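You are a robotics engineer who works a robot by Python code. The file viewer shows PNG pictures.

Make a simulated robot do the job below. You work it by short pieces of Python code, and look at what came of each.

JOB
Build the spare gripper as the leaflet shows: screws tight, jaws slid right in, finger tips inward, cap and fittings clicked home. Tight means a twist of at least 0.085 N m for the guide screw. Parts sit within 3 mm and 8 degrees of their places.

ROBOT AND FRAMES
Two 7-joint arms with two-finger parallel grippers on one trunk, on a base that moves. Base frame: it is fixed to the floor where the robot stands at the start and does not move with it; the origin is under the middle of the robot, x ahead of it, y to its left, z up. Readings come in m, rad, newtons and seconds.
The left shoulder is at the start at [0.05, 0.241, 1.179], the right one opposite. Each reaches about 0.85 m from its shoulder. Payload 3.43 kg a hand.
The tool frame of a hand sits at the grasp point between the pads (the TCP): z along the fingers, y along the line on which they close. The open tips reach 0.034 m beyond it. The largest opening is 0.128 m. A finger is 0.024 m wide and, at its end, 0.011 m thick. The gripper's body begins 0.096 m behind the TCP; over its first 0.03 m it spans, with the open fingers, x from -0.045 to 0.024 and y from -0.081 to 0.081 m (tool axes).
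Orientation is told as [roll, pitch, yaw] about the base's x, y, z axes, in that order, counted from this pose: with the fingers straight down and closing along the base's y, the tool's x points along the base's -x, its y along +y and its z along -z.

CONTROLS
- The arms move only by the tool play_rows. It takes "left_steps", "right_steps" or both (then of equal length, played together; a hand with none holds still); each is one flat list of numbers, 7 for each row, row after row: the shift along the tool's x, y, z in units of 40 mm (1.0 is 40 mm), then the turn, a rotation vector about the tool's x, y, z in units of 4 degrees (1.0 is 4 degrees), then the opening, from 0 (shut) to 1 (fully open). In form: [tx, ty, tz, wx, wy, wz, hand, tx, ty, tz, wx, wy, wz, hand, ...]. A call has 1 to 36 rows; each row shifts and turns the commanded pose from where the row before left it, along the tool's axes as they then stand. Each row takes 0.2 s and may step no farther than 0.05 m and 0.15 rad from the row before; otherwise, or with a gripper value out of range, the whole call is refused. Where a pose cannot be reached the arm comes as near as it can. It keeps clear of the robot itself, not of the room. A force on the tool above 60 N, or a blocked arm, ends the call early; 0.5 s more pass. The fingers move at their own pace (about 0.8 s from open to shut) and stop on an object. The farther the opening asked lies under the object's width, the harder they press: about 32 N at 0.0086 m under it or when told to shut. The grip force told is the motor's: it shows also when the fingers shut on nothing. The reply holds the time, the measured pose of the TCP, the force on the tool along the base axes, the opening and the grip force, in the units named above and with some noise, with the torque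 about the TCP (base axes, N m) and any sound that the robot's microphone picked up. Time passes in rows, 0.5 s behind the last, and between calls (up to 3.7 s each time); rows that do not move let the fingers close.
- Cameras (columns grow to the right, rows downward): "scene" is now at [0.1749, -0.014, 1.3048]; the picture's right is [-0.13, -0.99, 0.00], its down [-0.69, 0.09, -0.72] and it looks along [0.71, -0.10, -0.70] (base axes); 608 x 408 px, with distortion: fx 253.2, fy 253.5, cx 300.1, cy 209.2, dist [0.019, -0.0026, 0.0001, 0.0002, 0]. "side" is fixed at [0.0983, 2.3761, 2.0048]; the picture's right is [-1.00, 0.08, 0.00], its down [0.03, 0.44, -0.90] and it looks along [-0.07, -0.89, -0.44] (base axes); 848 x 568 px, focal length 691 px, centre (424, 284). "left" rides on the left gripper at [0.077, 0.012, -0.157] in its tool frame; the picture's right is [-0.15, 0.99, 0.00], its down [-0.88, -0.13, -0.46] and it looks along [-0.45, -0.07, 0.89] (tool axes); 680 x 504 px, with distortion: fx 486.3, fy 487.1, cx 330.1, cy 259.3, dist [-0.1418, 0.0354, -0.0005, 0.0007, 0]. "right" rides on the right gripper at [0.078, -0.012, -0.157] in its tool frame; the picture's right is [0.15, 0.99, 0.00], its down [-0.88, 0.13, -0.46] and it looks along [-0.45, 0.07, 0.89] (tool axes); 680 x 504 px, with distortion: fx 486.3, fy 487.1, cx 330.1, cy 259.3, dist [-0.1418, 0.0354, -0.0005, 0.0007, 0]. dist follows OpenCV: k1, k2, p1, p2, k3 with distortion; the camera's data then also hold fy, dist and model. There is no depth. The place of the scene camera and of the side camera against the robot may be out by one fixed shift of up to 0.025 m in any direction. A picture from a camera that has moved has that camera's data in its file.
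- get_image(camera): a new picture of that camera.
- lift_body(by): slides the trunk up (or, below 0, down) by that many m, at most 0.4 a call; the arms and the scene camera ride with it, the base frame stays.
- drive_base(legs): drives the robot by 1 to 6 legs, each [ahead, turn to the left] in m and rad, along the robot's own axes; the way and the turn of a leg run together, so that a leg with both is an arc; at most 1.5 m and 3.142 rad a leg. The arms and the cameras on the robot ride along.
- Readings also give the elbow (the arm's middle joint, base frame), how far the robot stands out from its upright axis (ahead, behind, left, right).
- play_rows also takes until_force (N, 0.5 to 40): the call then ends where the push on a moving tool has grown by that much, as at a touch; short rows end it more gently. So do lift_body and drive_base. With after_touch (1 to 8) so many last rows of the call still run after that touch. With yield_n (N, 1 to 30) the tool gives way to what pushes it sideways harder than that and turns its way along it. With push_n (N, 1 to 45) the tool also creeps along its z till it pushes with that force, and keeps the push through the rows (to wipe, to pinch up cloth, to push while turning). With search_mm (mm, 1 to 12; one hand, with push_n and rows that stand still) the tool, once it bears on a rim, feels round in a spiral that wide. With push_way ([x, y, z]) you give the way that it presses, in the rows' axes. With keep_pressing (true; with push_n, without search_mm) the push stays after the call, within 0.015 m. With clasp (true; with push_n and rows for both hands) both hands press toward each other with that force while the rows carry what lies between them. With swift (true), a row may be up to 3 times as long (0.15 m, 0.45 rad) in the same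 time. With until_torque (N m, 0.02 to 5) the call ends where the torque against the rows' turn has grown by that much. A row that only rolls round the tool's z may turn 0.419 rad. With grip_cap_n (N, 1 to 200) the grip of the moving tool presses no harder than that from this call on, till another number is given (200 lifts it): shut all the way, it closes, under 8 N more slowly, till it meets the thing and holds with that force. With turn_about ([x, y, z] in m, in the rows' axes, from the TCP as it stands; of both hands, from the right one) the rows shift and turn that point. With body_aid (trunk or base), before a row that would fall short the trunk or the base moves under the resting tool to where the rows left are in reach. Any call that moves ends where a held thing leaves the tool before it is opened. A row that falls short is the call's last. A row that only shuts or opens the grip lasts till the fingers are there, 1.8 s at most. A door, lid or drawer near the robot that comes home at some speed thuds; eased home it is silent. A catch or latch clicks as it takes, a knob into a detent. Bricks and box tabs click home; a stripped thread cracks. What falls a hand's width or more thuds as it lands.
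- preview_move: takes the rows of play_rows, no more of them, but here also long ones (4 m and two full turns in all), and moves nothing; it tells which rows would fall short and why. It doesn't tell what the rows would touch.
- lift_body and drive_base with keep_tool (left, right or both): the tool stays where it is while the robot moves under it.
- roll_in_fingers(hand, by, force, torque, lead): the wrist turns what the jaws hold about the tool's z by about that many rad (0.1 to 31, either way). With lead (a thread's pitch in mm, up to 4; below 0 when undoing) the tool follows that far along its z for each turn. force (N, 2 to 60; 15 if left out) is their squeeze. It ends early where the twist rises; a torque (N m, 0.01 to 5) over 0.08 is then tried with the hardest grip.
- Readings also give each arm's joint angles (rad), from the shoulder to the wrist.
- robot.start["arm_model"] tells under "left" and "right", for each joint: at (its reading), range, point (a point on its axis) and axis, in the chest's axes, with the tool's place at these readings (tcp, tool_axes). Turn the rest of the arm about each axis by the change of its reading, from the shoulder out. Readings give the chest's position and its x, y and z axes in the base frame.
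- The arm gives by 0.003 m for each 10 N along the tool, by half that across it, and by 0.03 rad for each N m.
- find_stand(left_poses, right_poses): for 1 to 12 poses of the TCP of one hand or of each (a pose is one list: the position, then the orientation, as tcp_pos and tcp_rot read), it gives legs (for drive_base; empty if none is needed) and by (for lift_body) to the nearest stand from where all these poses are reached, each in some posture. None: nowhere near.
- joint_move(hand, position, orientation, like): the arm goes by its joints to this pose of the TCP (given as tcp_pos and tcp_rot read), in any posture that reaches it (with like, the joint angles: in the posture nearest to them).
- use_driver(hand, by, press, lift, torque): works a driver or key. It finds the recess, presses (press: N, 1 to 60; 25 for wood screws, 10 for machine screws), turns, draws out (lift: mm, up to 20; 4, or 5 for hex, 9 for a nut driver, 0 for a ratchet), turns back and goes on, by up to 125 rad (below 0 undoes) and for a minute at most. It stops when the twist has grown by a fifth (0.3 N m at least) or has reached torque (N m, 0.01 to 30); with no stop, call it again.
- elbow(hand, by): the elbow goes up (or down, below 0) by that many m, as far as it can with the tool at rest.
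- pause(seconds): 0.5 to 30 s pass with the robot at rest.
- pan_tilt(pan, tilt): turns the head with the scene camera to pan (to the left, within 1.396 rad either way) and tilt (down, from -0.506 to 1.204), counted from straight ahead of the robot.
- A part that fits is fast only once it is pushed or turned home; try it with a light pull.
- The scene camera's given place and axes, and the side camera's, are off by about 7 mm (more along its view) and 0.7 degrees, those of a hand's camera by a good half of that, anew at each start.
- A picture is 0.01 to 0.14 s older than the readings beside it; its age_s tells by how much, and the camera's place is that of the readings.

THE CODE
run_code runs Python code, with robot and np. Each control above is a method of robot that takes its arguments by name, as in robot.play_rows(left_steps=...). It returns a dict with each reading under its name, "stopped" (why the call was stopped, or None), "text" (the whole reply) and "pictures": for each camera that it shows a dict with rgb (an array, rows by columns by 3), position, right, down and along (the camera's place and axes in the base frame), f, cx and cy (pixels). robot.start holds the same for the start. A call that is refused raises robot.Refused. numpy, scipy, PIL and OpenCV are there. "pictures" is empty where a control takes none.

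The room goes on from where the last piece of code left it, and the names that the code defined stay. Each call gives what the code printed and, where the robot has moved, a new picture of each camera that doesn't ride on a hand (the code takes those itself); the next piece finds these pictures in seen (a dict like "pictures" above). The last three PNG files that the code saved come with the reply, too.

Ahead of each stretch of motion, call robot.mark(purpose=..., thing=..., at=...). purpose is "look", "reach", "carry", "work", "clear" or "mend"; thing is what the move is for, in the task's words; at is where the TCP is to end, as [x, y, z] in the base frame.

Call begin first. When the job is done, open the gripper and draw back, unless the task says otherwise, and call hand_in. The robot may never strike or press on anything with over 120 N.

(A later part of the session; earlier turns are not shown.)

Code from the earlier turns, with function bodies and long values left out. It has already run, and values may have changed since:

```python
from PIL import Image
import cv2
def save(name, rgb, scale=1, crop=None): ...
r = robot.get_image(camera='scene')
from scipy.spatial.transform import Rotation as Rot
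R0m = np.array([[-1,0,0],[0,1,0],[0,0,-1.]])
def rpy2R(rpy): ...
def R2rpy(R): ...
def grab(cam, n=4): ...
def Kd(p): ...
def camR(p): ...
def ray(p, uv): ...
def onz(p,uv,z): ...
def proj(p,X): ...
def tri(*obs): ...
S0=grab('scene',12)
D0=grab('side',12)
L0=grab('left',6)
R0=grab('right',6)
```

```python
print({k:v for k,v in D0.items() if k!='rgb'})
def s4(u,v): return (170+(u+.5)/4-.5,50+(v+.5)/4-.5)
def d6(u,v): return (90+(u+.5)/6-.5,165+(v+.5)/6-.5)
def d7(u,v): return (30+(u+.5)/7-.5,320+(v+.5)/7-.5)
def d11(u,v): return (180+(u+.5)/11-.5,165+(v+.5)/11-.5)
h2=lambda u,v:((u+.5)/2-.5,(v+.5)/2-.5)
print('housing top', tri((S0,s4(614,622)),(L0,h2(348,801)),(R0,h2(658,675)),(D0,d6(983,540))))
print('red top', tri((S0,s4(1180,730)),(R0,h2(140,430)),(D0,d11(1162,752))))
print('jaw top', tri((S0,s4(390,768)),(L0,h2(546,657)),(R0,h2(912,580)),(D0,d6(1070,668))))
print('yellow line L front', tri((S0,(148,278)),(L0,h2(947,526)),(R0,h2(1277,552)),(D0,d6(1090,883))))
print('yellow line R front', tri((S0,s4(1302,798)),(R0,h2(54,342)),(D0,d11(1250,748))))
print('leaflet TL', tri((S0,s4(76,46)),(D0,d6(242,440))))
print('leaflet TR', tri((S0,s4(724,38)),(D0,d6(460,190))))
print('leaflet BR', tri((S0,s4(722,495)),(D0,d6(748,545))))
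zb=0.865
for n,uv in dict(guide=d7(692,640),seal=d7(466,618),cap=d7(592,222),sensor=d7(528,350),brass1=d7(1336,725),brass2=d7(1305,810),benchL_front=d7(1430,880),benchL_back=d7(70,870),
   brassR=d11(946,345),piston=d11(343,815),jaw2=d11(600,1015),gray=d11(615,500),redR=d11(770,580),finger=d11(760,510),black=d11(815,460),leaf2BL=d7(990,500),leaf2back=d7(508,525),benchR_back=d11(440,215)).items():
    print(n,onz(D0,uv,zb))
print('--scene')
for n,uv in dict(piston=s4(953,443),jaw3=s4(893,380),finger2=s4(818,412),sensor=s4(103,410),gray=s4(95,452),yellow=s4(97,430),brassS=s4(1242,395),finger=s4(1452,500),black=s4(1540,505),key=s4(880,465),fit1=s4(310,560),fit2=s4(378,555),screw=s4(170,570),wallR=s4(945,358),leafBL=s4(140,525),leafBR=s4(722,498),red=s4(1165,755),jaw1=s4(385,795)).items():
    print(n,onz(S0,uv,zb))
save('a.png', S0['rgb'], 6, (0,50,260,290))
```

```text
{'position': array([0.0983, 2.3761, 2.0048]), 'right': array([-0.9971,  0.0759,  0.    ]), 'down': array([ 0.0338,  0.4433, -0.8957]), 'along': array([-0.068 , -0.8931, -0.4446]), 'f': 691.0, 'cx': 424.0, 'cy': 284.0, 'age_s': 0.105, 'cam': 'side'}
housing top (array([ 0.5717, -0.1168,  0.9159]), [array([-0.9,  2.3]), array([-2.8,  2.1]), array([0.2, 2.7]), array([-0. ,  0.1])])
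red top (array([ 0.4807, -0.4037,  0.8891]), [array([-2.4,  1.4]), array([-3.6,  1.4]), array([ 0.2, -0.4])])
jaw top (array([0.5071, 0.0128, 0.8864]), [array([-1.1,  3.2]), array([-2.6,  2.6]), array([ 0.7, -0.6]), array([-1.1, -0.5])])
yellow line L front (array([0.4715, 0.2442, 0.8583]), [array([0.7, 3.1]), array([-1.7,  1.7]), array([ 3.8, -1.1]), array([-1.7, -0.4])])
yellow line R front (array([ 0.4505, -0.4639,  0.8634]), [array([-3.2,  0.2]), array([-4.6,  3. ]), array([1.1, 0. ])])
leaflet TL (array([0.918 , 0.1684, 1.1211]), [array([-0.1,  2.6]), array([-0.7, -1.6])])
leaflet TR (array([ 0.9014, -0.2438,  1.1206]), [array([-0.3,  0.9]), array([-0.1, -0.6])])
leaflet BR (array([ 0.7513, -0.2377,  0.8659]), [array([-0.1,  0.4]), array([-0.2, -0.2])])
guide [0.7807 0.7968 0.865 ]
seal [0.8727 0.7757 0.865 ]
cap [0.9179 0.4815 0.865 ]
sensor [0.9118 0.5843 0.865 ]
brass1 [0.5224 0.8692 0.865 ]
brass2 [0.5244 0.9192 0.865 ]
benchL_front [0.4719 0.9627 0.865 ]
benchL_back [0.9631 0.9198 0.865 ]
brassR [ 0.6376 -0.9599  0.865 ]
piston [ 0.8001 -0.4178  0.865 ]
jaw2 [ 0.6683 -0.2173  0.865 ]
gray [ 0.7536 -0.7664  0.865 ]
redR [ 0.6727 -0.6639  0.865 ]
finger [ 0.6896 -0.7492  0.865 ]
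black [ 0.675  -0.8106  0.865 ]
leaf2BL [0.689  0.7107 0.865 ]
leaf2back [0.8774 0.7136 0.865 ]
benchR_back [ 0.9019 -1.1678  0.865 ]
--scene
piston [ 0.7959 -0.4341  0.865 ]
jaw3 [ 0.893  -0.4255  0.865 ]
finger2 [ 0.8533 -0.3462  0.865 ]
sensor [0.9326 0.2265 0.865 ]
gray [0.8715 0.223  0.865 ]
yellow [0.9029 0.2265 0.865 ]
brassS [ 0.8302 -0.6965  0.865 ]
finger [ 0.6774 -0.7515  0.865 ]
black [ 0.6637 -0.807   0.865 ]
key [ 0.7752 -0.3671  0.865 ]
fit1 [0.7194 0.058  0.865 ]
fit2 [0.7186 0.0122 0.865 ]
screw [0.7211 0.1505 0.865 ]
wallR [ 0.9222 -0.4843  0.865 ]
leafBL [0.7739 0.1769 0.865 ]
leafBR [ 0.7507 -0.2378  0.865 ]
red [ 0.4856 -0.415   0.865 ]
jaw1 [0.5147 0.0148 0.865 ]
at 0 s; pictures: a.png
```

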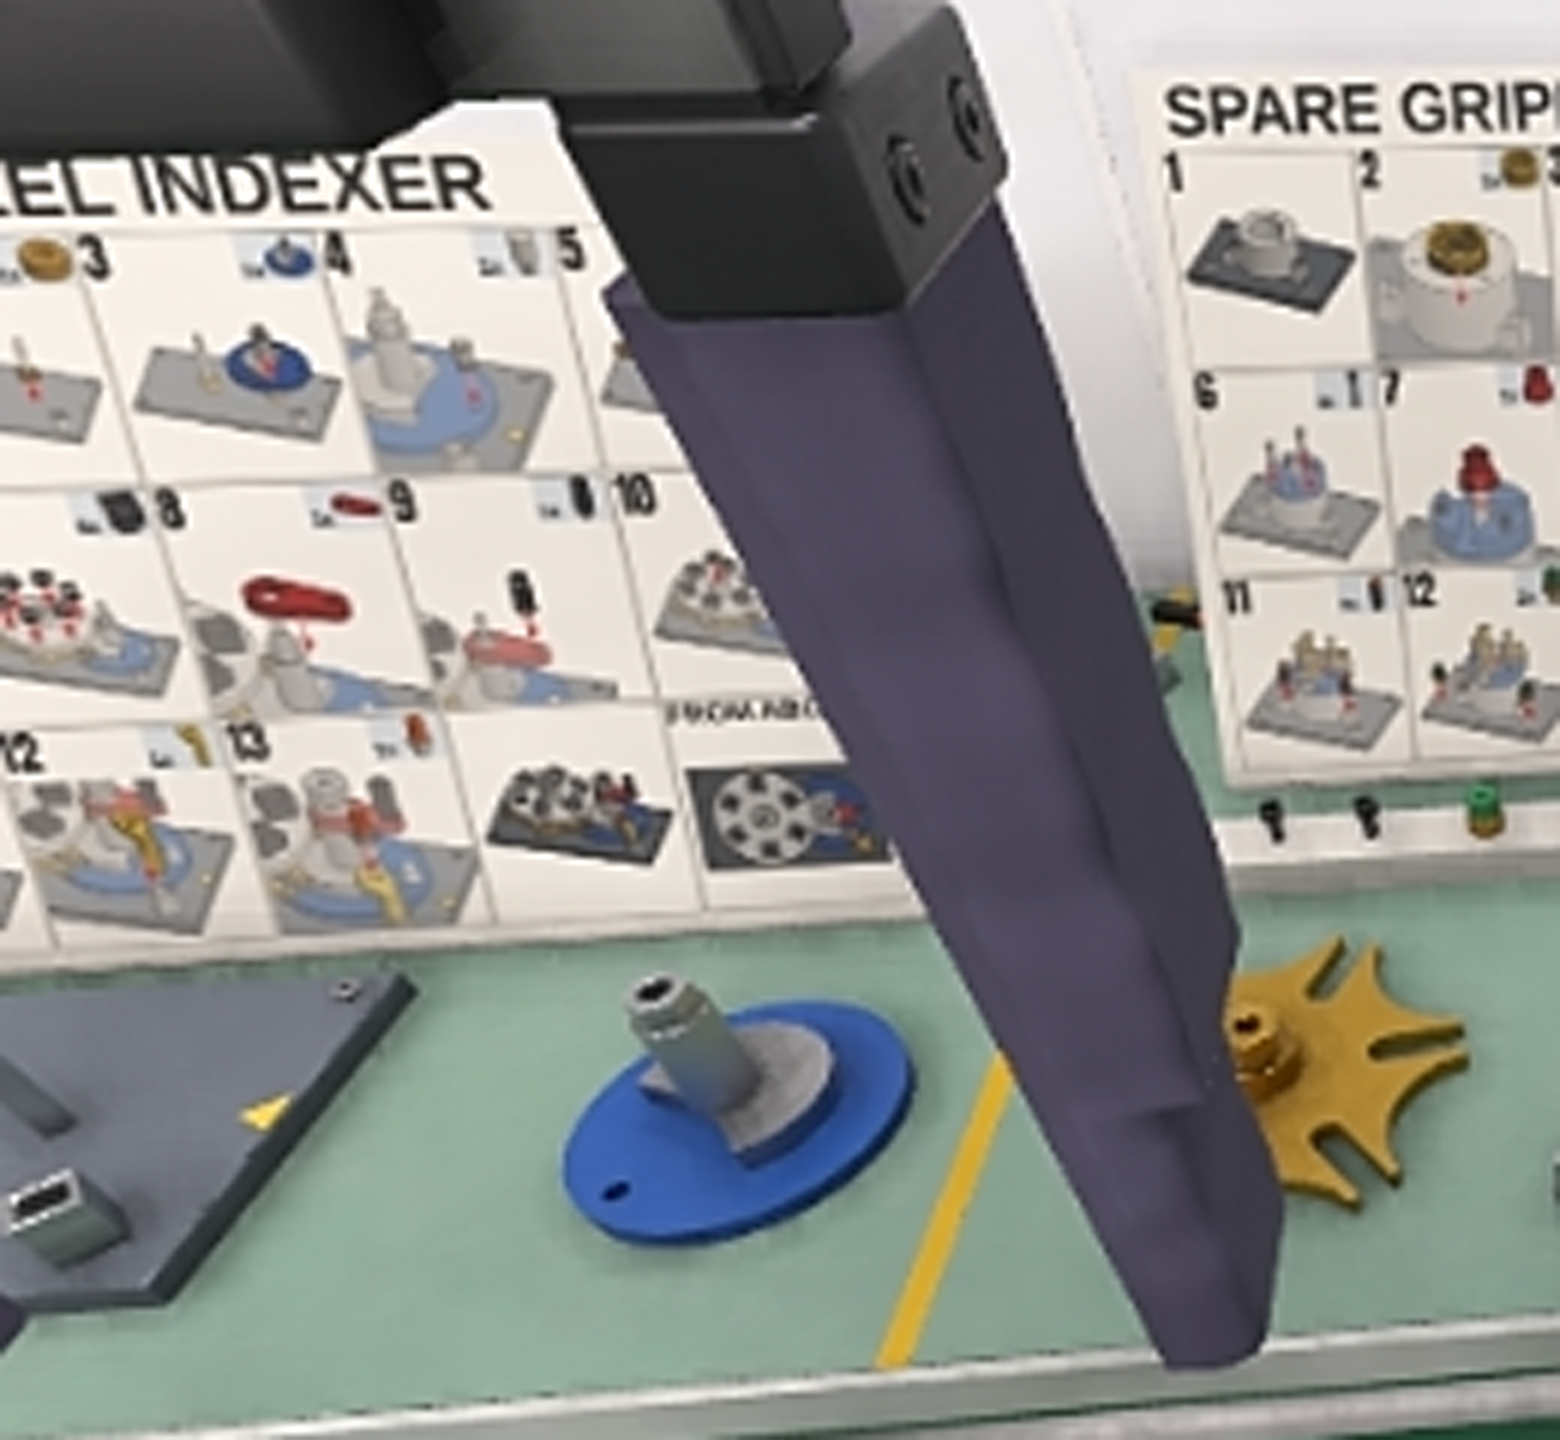

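```python
save('a.png', D0['rgb'], 3, (230,50,640,520))
for n,uv in dict(wheelL=(417,485),wheelR=(420,423),stoolFL=(493,452),stoolBL=(559,449),stoolFR=(483,411),benchleg=(292,441),benchleg2=(312,326),machine=(590,470)).items():
    print(n,onz(D0,uv,0.0))
ps=[robot.get_image(camera='right') for i in range(5)]
for p in ps: print(p['pictures']['right']['position'],p['pictures']['right']['along'])
print(ps[0]['text'], ps[0]['taken'])
help(robot)
```

```text
wheelL [-0.0384  0.2013  0.    ]
wheelR [-0.0796 -0.205   0.    ]
stoolFL [-0.384   0.0221  0.    ]
stoolBL [-0.6772  0.0244  0.    ]
stoolFR [-0.3852 -0.2735  0.    ]
benchleg [ 0.5009 -0.1199  0.    ]
benchleg2 [ 0.4826 -1.153   0.    ]
machine [-0.7742  0.1671  0.    ]
[ 0.264 -0.161  1.335] [ 0.451   0.0665 -0.89  ]
[ 0.264 -0.161  1.335] [ 0.451   0.0665 -0.89  ]
[ 0.264 -0.161  1.335] [ 0.451   0.0665 -0.89  ]
[ 0.264 -0.161  1.335] [ 0.451   0.0665 -0.89  ]
[ 0.264 -0.161  1.335] [ 0.451   0.0665 -0.89  ]
taken 
Help on Robot in module __main__ object:

class Robot(builtins.object)
 |  Methods defined here:
 |
 |  __getattr__(self, name)
 |
 |  __init__(self)
 |      Initialize self.  See help(type(self)) for accurate signature.
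 |
 |  ----------------------------------------------------------------------
 |  Data descriptors defined here:
 |
 |  __dict__
 |      dictionary for instance variables
 |
 |  __weakref__
 |      list of weak references to the object
 |
 |  ----------------------------------------------------------------------
 |  Data and other attributes defined here:
 |
 |  Refused = <class '__main__.Refused'>
at 0 s; pictures: a.png
```

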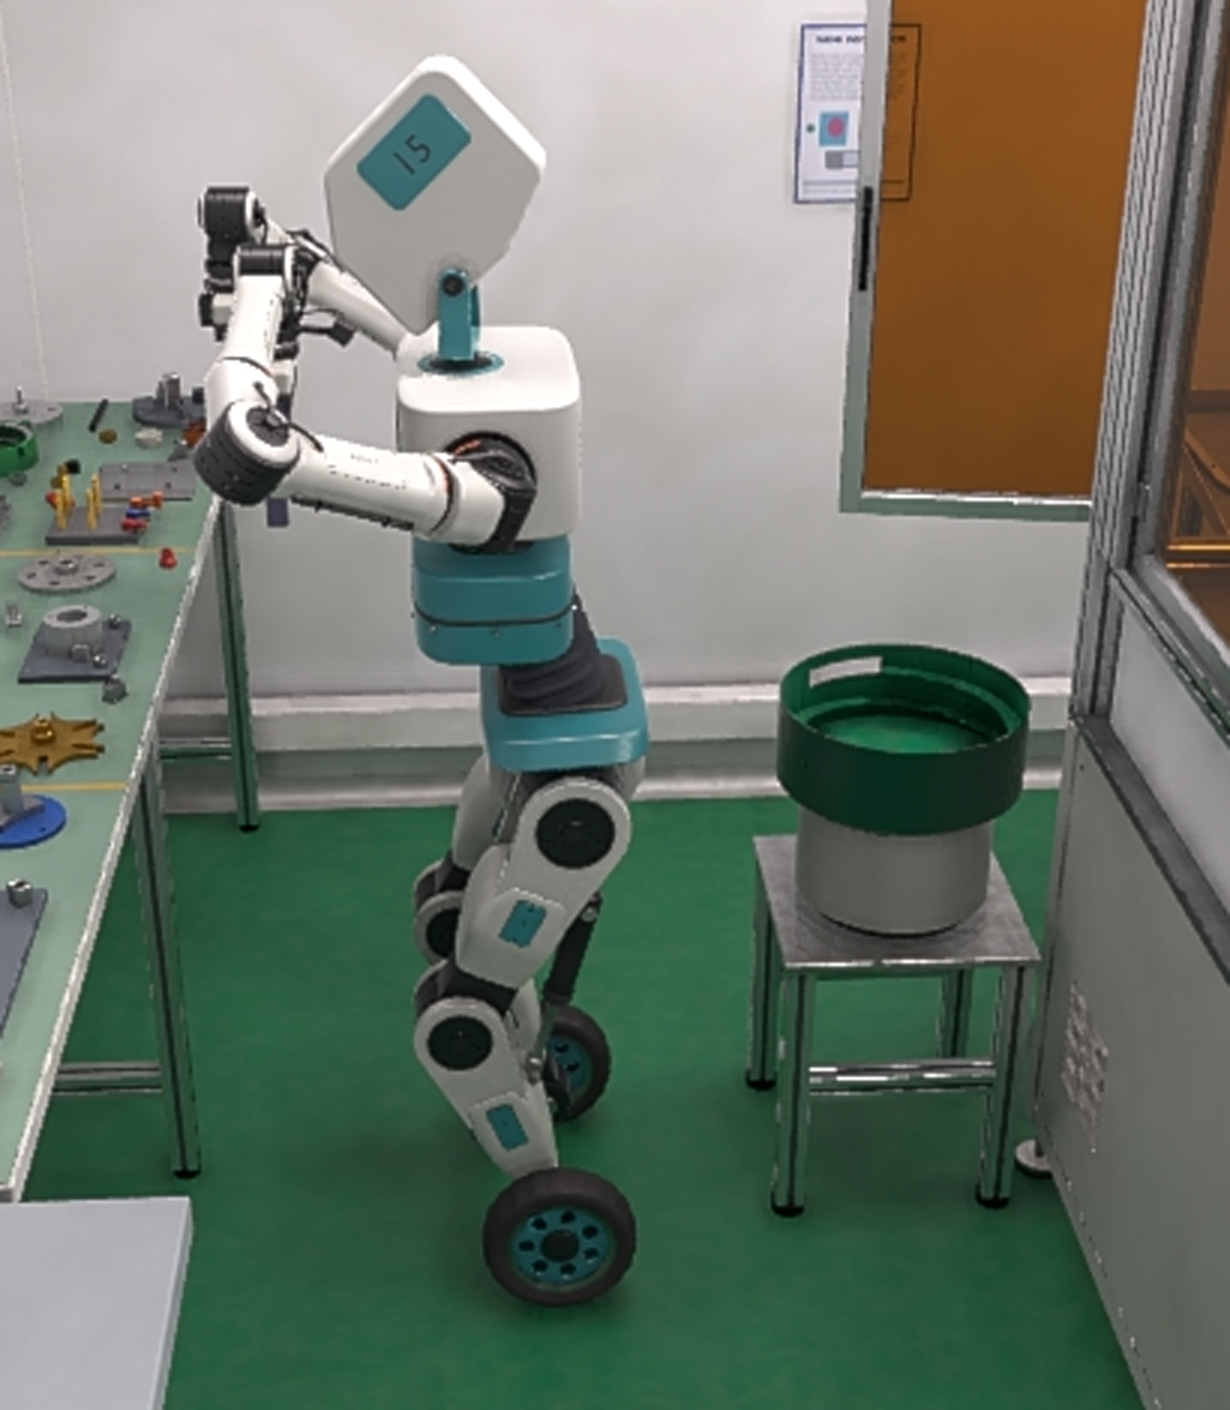

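```python
from scipy.spatial.transform import Slerp
ST={'last':robot.start}
CMD={h:[np.array(robot.start[h+'_tcp_pos'],float),rpy2R(robot.start[h+'_tcp_rot']),1.0] for h in('left','right')}
def meas(h,r=None):
    r=r or ST['last']; return np.array(r[h+'_tcp_pos'],float),rpy2R(r[h+'_tcp_rot'])
def RPY(r=0,p=0,y=0): return rpy2R(np.radians([r,p,y]))
def rv(R): return Rot.from_matrix(R).as_rotvec()
def ex(w): return Rot.from_rotvec(w).as_matrix()
def dense(start,wps,blend=0.04):
    # start=(p,R,g); wps=[(p,R,g)..]; None keeps the value. Returns dense samples with rounded corners
    P=[np.array(start[0],float)];Rs=[start[1]];G=[start[2]]
    for w in wps:
        P.append(np.array(w[0],float) if w[0] is not None else P[-1]); Rs.append(w[1] if w[1] is not None else Rs[-1]); G.append(w[2] if len(w)>2 and w[2] is not None else G[-1])
    n=len(P)-1
    L=[max(np.linalg.norm(P[i+1]-P[i]),np.linalg.norm(rv(Rs[i].T@Rs[i+1]))*0.3,1e-5) for i in range(n)]
    S=np.r_[0,np.cumsum(L)]
    def lin(s):
        i=min(max(np.searchsorted(S,s,side='right')-1,0),n-1); t=(s-S[i])/L[i]
        return P[i]+(P[i+1]-P[i])*t, Rs[i]@ex(rv(Rs[i].T@Rs[i+1])*t), G[i]+(G[i+1]-G[i])*t
    def f(s):
        p,R,g=lin(s)
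        for i in range(1,n):
            b=min(blend,L[i-1]*0.5,L[i]*0.5)
            if abs(s-S[i])<b:
                t=(s-S[i]+b)/(2*b); a=lin(S[i]-b); c=lin(S[i]+b)
                p=(1-t)**2*a[0]+2*t*(1-t)*P[i]+t*t*c[0]
                R=Rs[i]@ex((1-t)**2*rv(Rs[i].T@a[1])+t*t*rv(Rs[i].T@c[1]))
        return p,R,g
    return f,S[-1]
def profile(Ltot,v,n=None,ramp=2.0,ramp_out=None):
    ro=ramp if ramp_out is None else ramp_out
    def w(N):
        k=np.arange(N)+0.5
        return np.minimum(1,np.minimum(k/ramp,(N-k)/ro))
    if n is None:
        n=1
        while w(n).sum()*v<Ltot-1e-9: n+=1
    ww=w(n); return np.cumsum(ww)/ww.sum()*Ltot
def torows(start,poses):
    p,R=start[0],start[1]; out=[]
    for q,Q,g in poses:
        out+=list(R.T@(q-p)/0.04)+list(rv(R.T@Q)/np.radians(4))+[float(np.clip(g,0,1))]
        p,R=q,Q
    return [float(x) for x in out]
def plan(left=None,right=None,v=0.04,blend=0.04,hold=0,ramp=2.0,ramp_out=None):
    W={h:w for h,w in(('left',left),('right',right)) if w}
    F={h:dense(CMD[h],W[h],blend) for h in W}
    n=max(len(profile(F[h][1],v,None,ramp,ramp_out)) for h in W)
    out={}
    for h in W:
        ps=[F[h][0](s) for s in profile(F[h][1],v,n,ramp,ramp_out)]
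        out[h]=ps+[ps[-1]]*hold
    return out
LOG=[]
def show(r,hs=('left','right')):
    for h in hs:
        p,R=meas(h,r)
        print(h,'pos',p,'rpy',np.degrees(r[h+'_tcp_rot']).round(1),'err mm',((p-CMD[h][0])*1e3).round(1),'F',r[h+'_wrist_force'],'T',r[h+'_ft_torque'],'w',r[h+'_gripper_width'],'gf',r[h+'_finger_force'])
    known=('time_s','left_','right_','trunk travel','robot x','stands out','chest ','head pan')
    extra=[l for l in r['text'].split('\n') if not l.startswith(known)]
    print('  t',r.get('time_s'),'stopped:',r['stopped'],'| base',r.get('robot x, y, heading'),'chest z',r['chest position'][2],extra)
def sync(h,r=None):
    p,R=meas(h,r); CMD[h][0]=p; CMD[h][1]=R
def run(pl,quiet=False,**kw):
    n=len(next(iter(pl.values()))); i=0
    nch=int(np.ceil(n/36)); per=int(np.ceil(n/nch))
    while i<n:
        args={h+'_steps':torows(CMD[h],pl[h][i:i+per]) for h in pl}
        r=robot.play_rows(**args,**kw); ST['last']=r; LOG.append({k:v for k,v in r.items() if k!='pictures'})
        for h in pl: CMD[h]=list(pl[h][min(i+per,n)-1])
        i+=per
        if r['stopped']: break
    if not quiet: show(r,list(pl))
    if r['stopped'] or any(k in kw for k in('push_n','yield_n')):
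        for h in pl: sync(h)
    return r
def prev(pl):
    n=len(next(iter(pl.values())))
    idx=list(range(n)) if n<=36 else [int(round(x)) for x in np.linspace(0,n-1,36)]
    r=robot.preview_move(**{h+'_steps':torows(CMD[h],[pl[h][i] for i in idx]) for h in pl})
    print(n,'rows:',r['text']); return r
def go(left=None,right=None,v=0.04,blend=0.04,hold=0,ramp=2.0,ramp_out=None,**kw):
    return run(plan(left,right,v,blend,hold,ramp,ramp_out),**kw)
Rl=RPY(0,-40,0)
print(Rl)
pl=plan(left=[((0.69,0.075,1.115),Rl)],right=[((0.69,-0.145,1.115),Rl)])
prev(pl)
```

```text
[[-0.766   0.      0.6428]
 [ 0.      1.      0.    ]
 [-0.6428  0.     -0.766 ]]
13 rows: every row is in reach
at 0 s; pictures: scene, side
```

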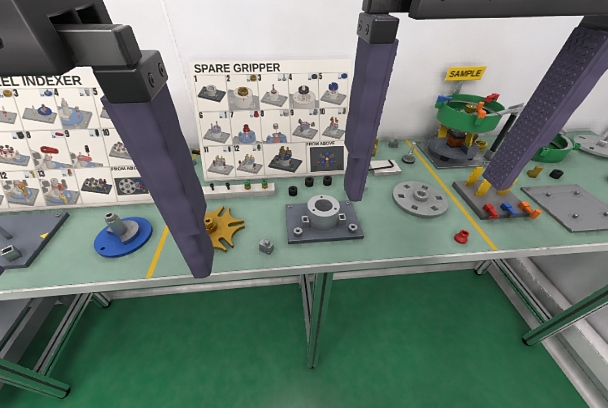

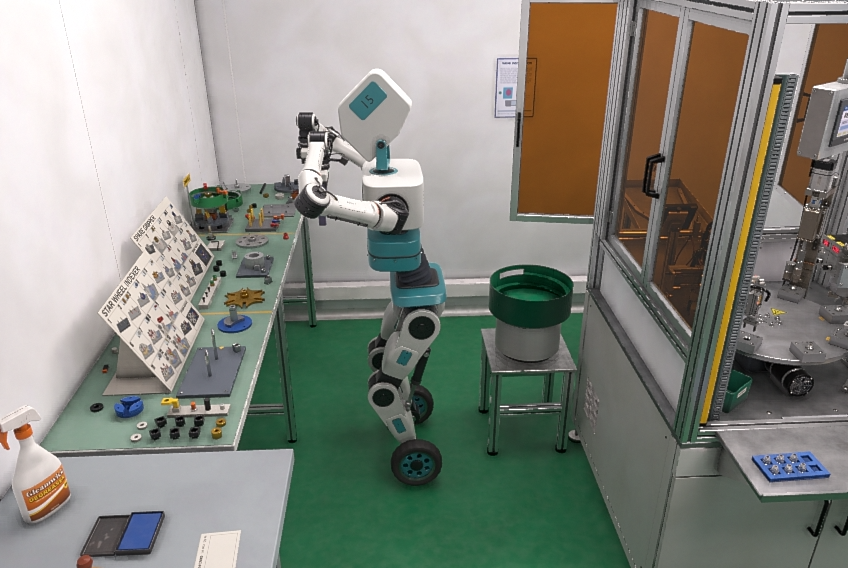

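```python
MOUNT={}
for h,P_ in(('left',L0),('right',R0)):
    p,R=CMD[h][0],CMD[h][1]
    MOUNT[h]=(R.T@(P_['position']-p),R.T@camR(P_))
    print(h,MOUNT[h])
def drive(legs,**kw):
    r=robot.drive_base(legs=legs,**kw); ST['last']=r; LOG.append({k:v for k,v in r.items() if k!='pictures'})
    for h in CMD: sync(h)
    show(r); print('stands out',r['stands out'],'chest',r['chest position'],r['chest axes']); return r
robot.mark(purpose='reach',thing='spare gripper kit on the bench',at=[0.56,-0.15,1.18])
r=drive([[0.22,0.0]])
S1=grab('scene',8); L1=grab('left',3); R1=grab('right',3)
save('a.png',S1['rgb'],2.5); save('b.png',L1['rgb'][::-1,::-1],2); save('c.png',R1['rgb'][::-1,::-1],2)
```

```text
left (array([ 0.0803,  0.0124, -0.158 ]), array([[-0.1445, -0.88  , -0.4525],
       [ 0.9895, -0.1285, -0.0661],
       [ 0.    , -0.4573,  0.8893]]))
right (array([ 0.0786, -0.0115, -0.1558]), array([[ 0.1467, -0.8799, -0.4519],
       [ 0.9892,  0.1303,  0.0674],
       [-0.0004, -0.4569,  0.8895]]))
left pos [0.5    0.1141 1.1724] rpy [-0.1  0.2 -0.1] err mm [0. 0. 0.] F [0.7, 0.7, 0.1] T [0.01, 0.0, 0.0] w 0.1281 gf 0.0
right pos [ 0.5573 -0.1507  1.1784] rpy [-0.1  0.1 -0.1] err mm [0. 0. 0.] F [-0.3, 0.1, -0.2] T [0.0, -0.02, -0.02] w 0.1278 gf 0.1
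  t 2.0 stopped: None | base [0.2149, -0.0015, 0.001] chest z 1.1787 []
stands out [0.387, 0.28, 0.461, 0.479] chest [0.217, -0.0, 1.1787] [[1.0, -0.0025, -0.0003], [0.0025, 1.0, 0.0], [0.0003, 0.0, 1.0]]
at 2 s; pictures: scene, side, a.png, b.png, c.png
```

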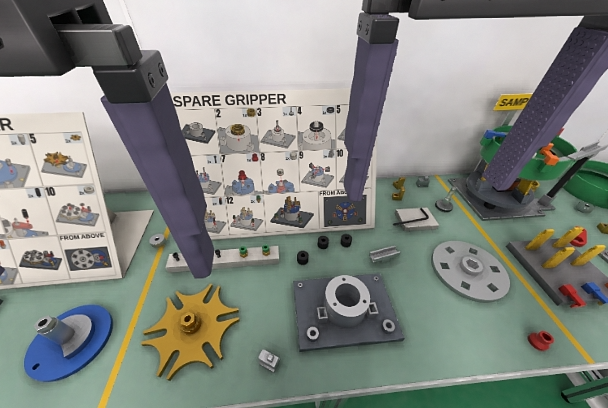

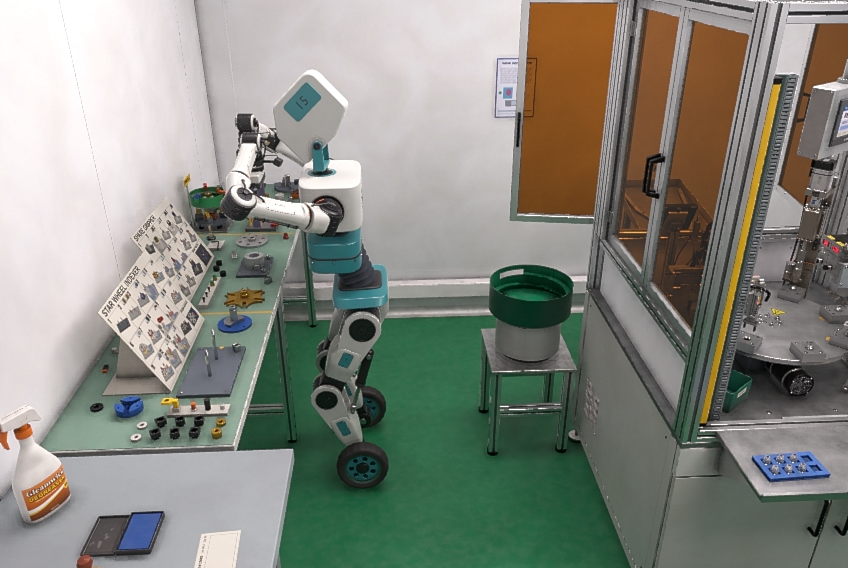

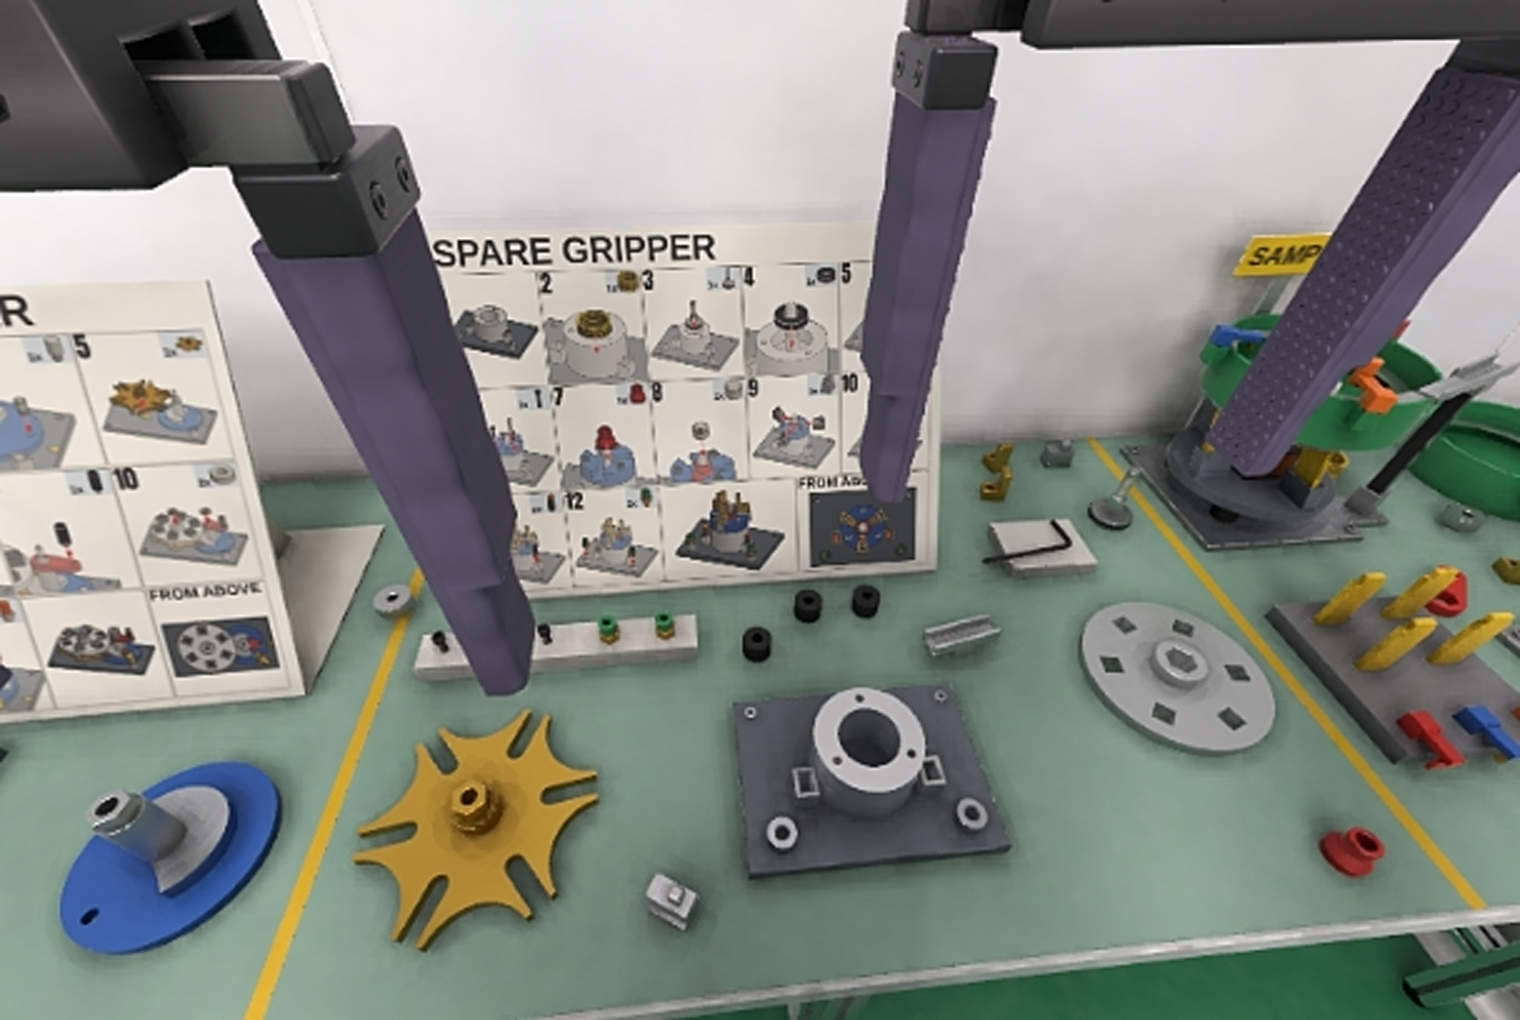

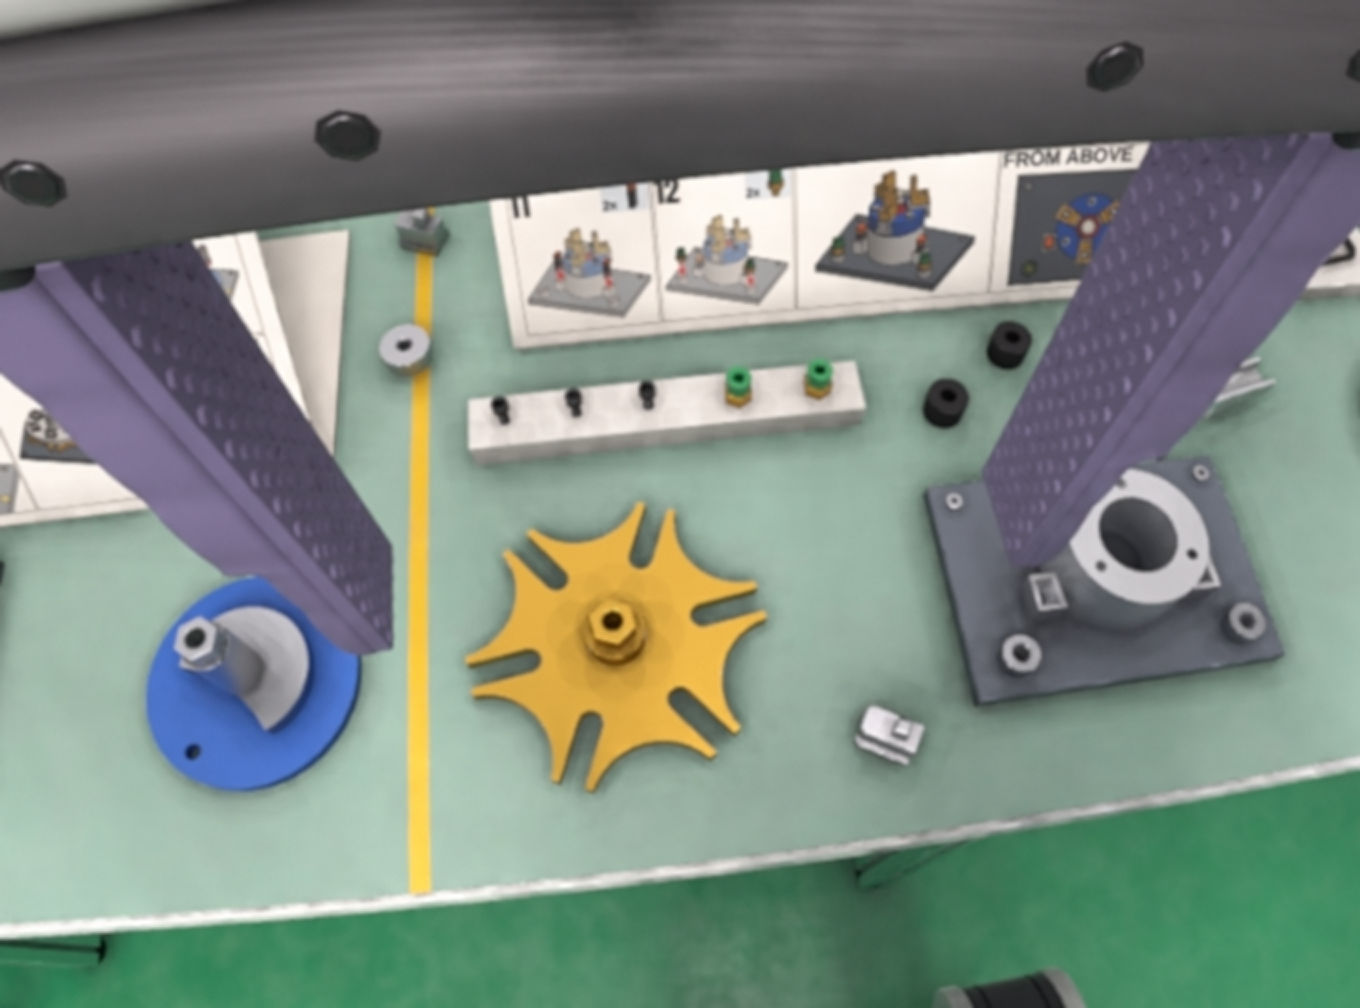

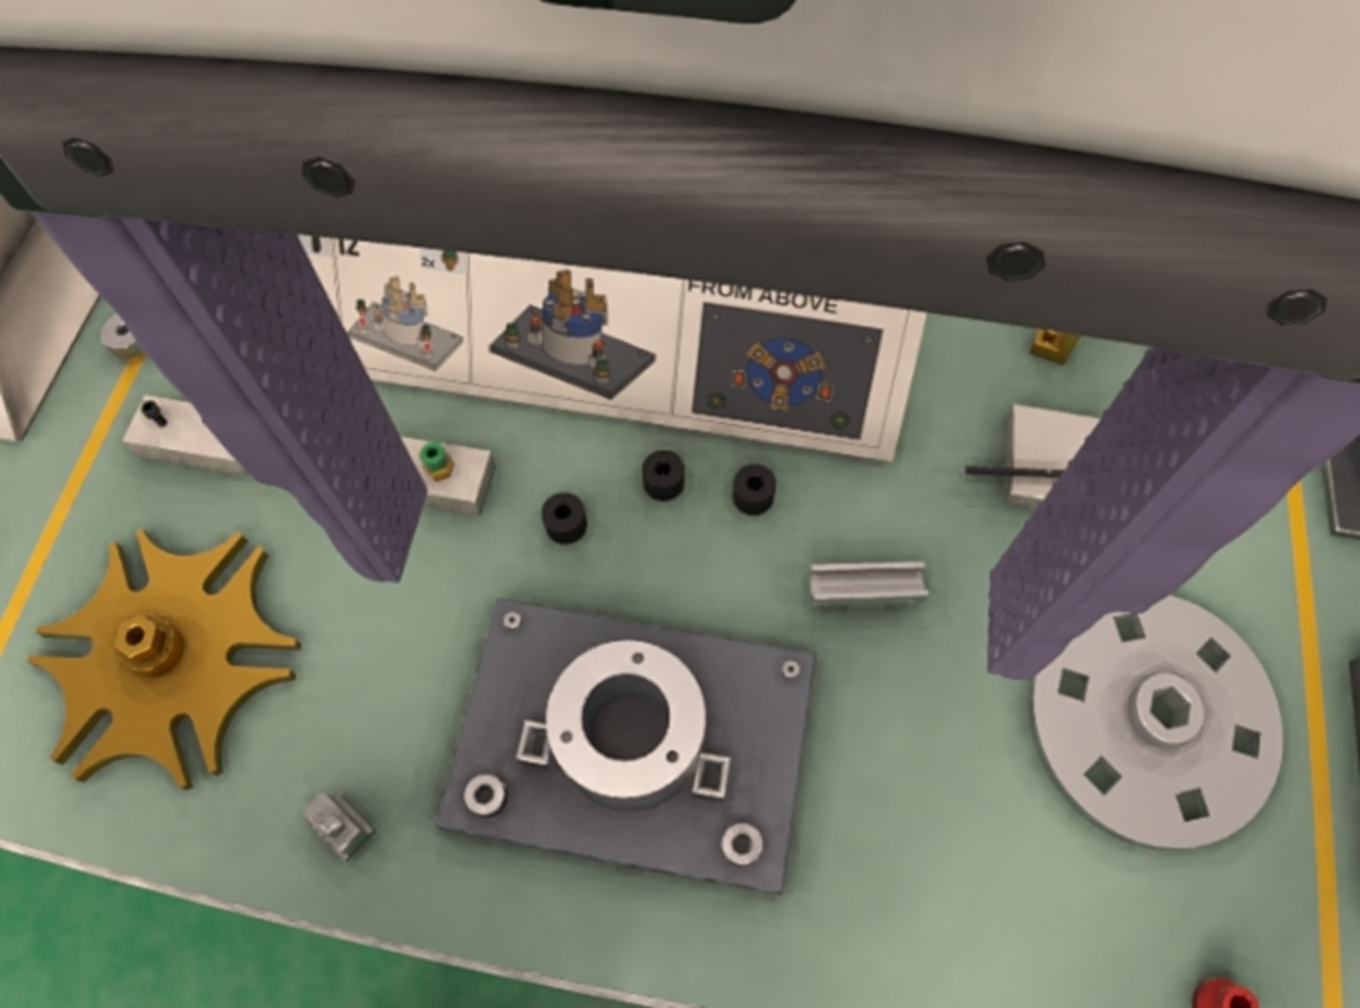

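```python
pl=plan(left=[((0.70,0.10,1.115),Rl)],right=[((0.70,-0.13,1.115),Rl)])
r=robot.preview_move(**{h+'_steps':torows(CMD[h],pl[h]) for h in pl}); print(r['text'])
if 'every row is in reach' in r['text']:
    robot.mark(purpose='look',thing='leaflet',at=[0.70,-0.13,1.115])
    run(pl)
    L2=grab('left',10); R2=grab('right',10)
    save('b.png',L2['rgb'][::-1,::-1],2.5); save('c.png',R2['rgb'][::-1,::-1],2.5)
    for h,P_ in(('left',L2),('right',R2)):
        p,R=meas(h); print(h,R.T@(P_['position']-p))
```

```text
every row is in reach
left pos [0.7009 0.0982 1.115 ] rpy [ -0.1 -40.    0.2] err mm [ 0.9 -1.8  0. ] F [0.1, 0.5, -0.7] T [-0.03, 0.03, 0.0] w 0.1281 gf 0.1
right pos [ 0.7014 -0.1295  1.1136] rpy [ -0.1 -40.2  -0.1] err mm [ 1.4  0.5 -1.4] F [-1.6, -0.1, -0.5] T [0.0, -0.02, -0.01] w 0.1278 gf 0.2
  t 4.1 stopped: None | base [0.217, 0.002, -0.003] chest z 1.1797 ["left joints allow a turn about the tool's z of: [1.396, -4.712]", "right joints allow a turn about the tool's z of: [4.887, -1.396]"]
left [ 0.0777  0.0101 -0.1571]
right [ 0.0777 -0.0119 -0.1577]
at 4 s; pictures: scene, side, b.png, c.png
```

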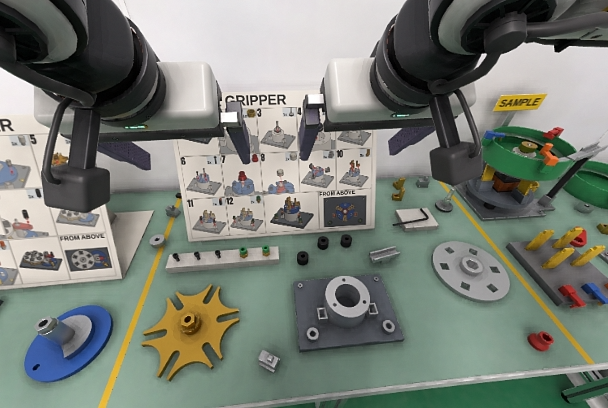

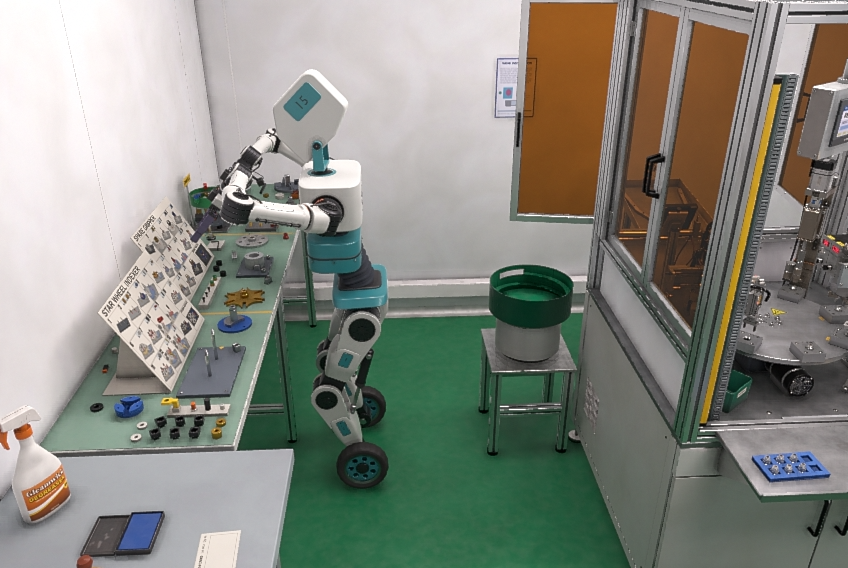

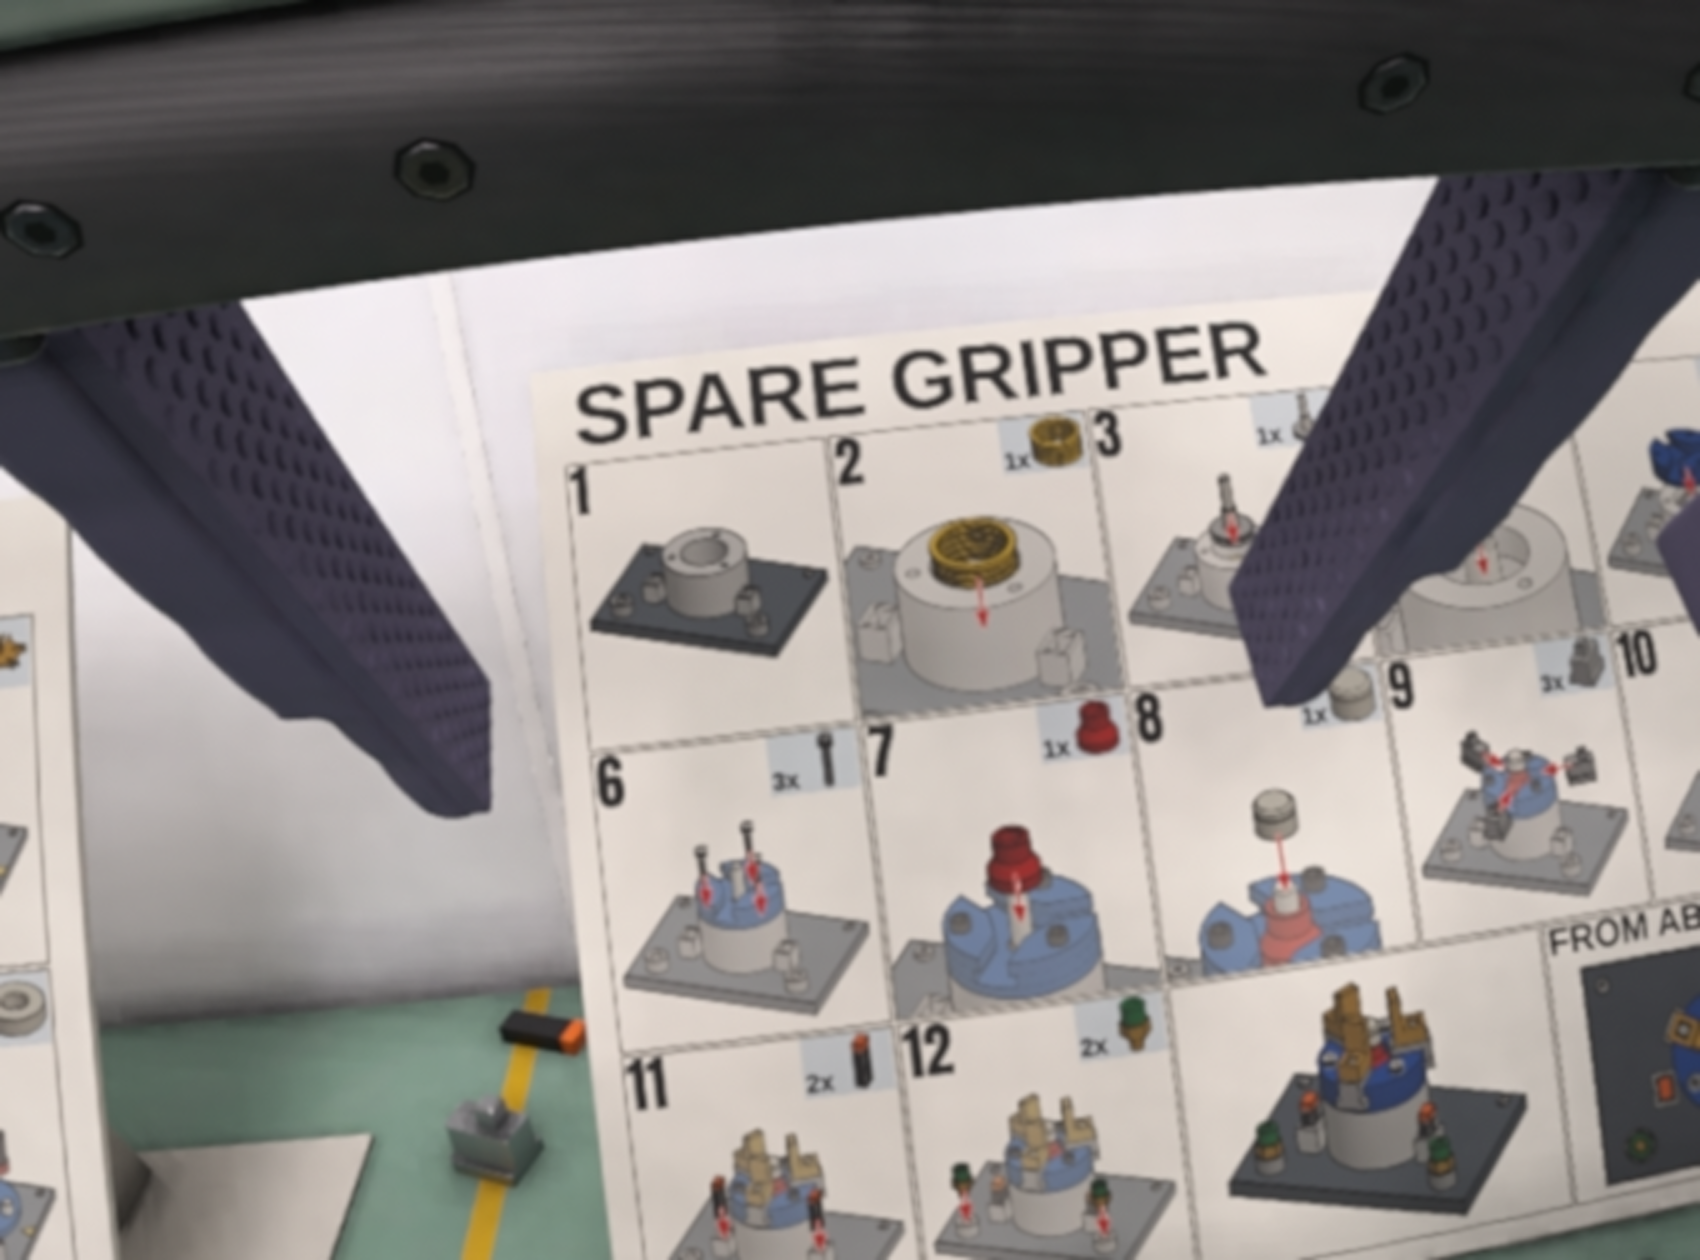

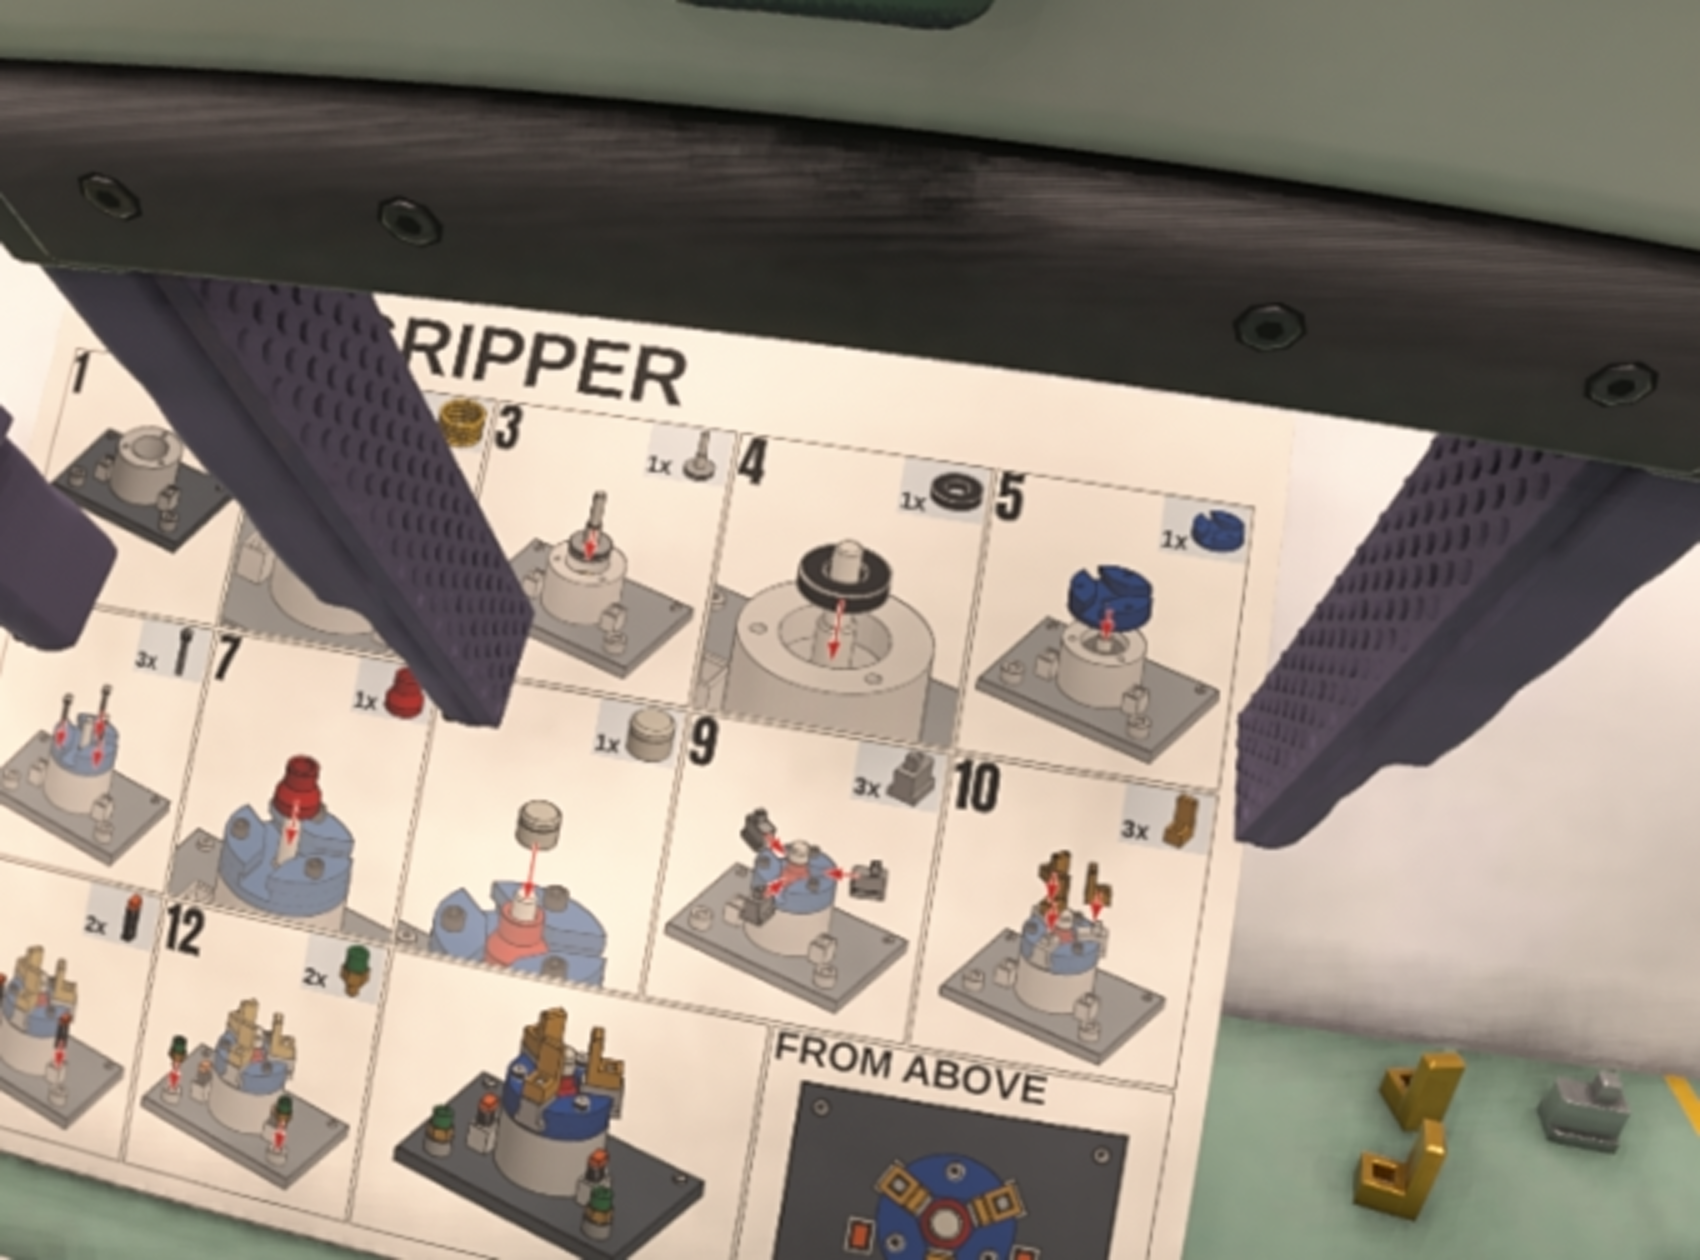

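```python
def flip(P): return P['rgb'][::-1,::-1]
def sharp(a,s=1.2,k=1.2):
    f=a.astype(np.float32); return np.clip(f+k*(f-cv2.GaussianBlur(f,(0,0),s)),0,255).astype(np.uint8)
R2=grab('right',24)
save('a.png',sharp(flip(R2)),7,(255,275,495,435))
save('b.png',sharp(flip(R2)),7,(50,275,290,504))
save('c.png',sharp(flip(R2)),7,(180,150,510,310))
```

```text
at 4 s; pictures: a.png, b.png
```

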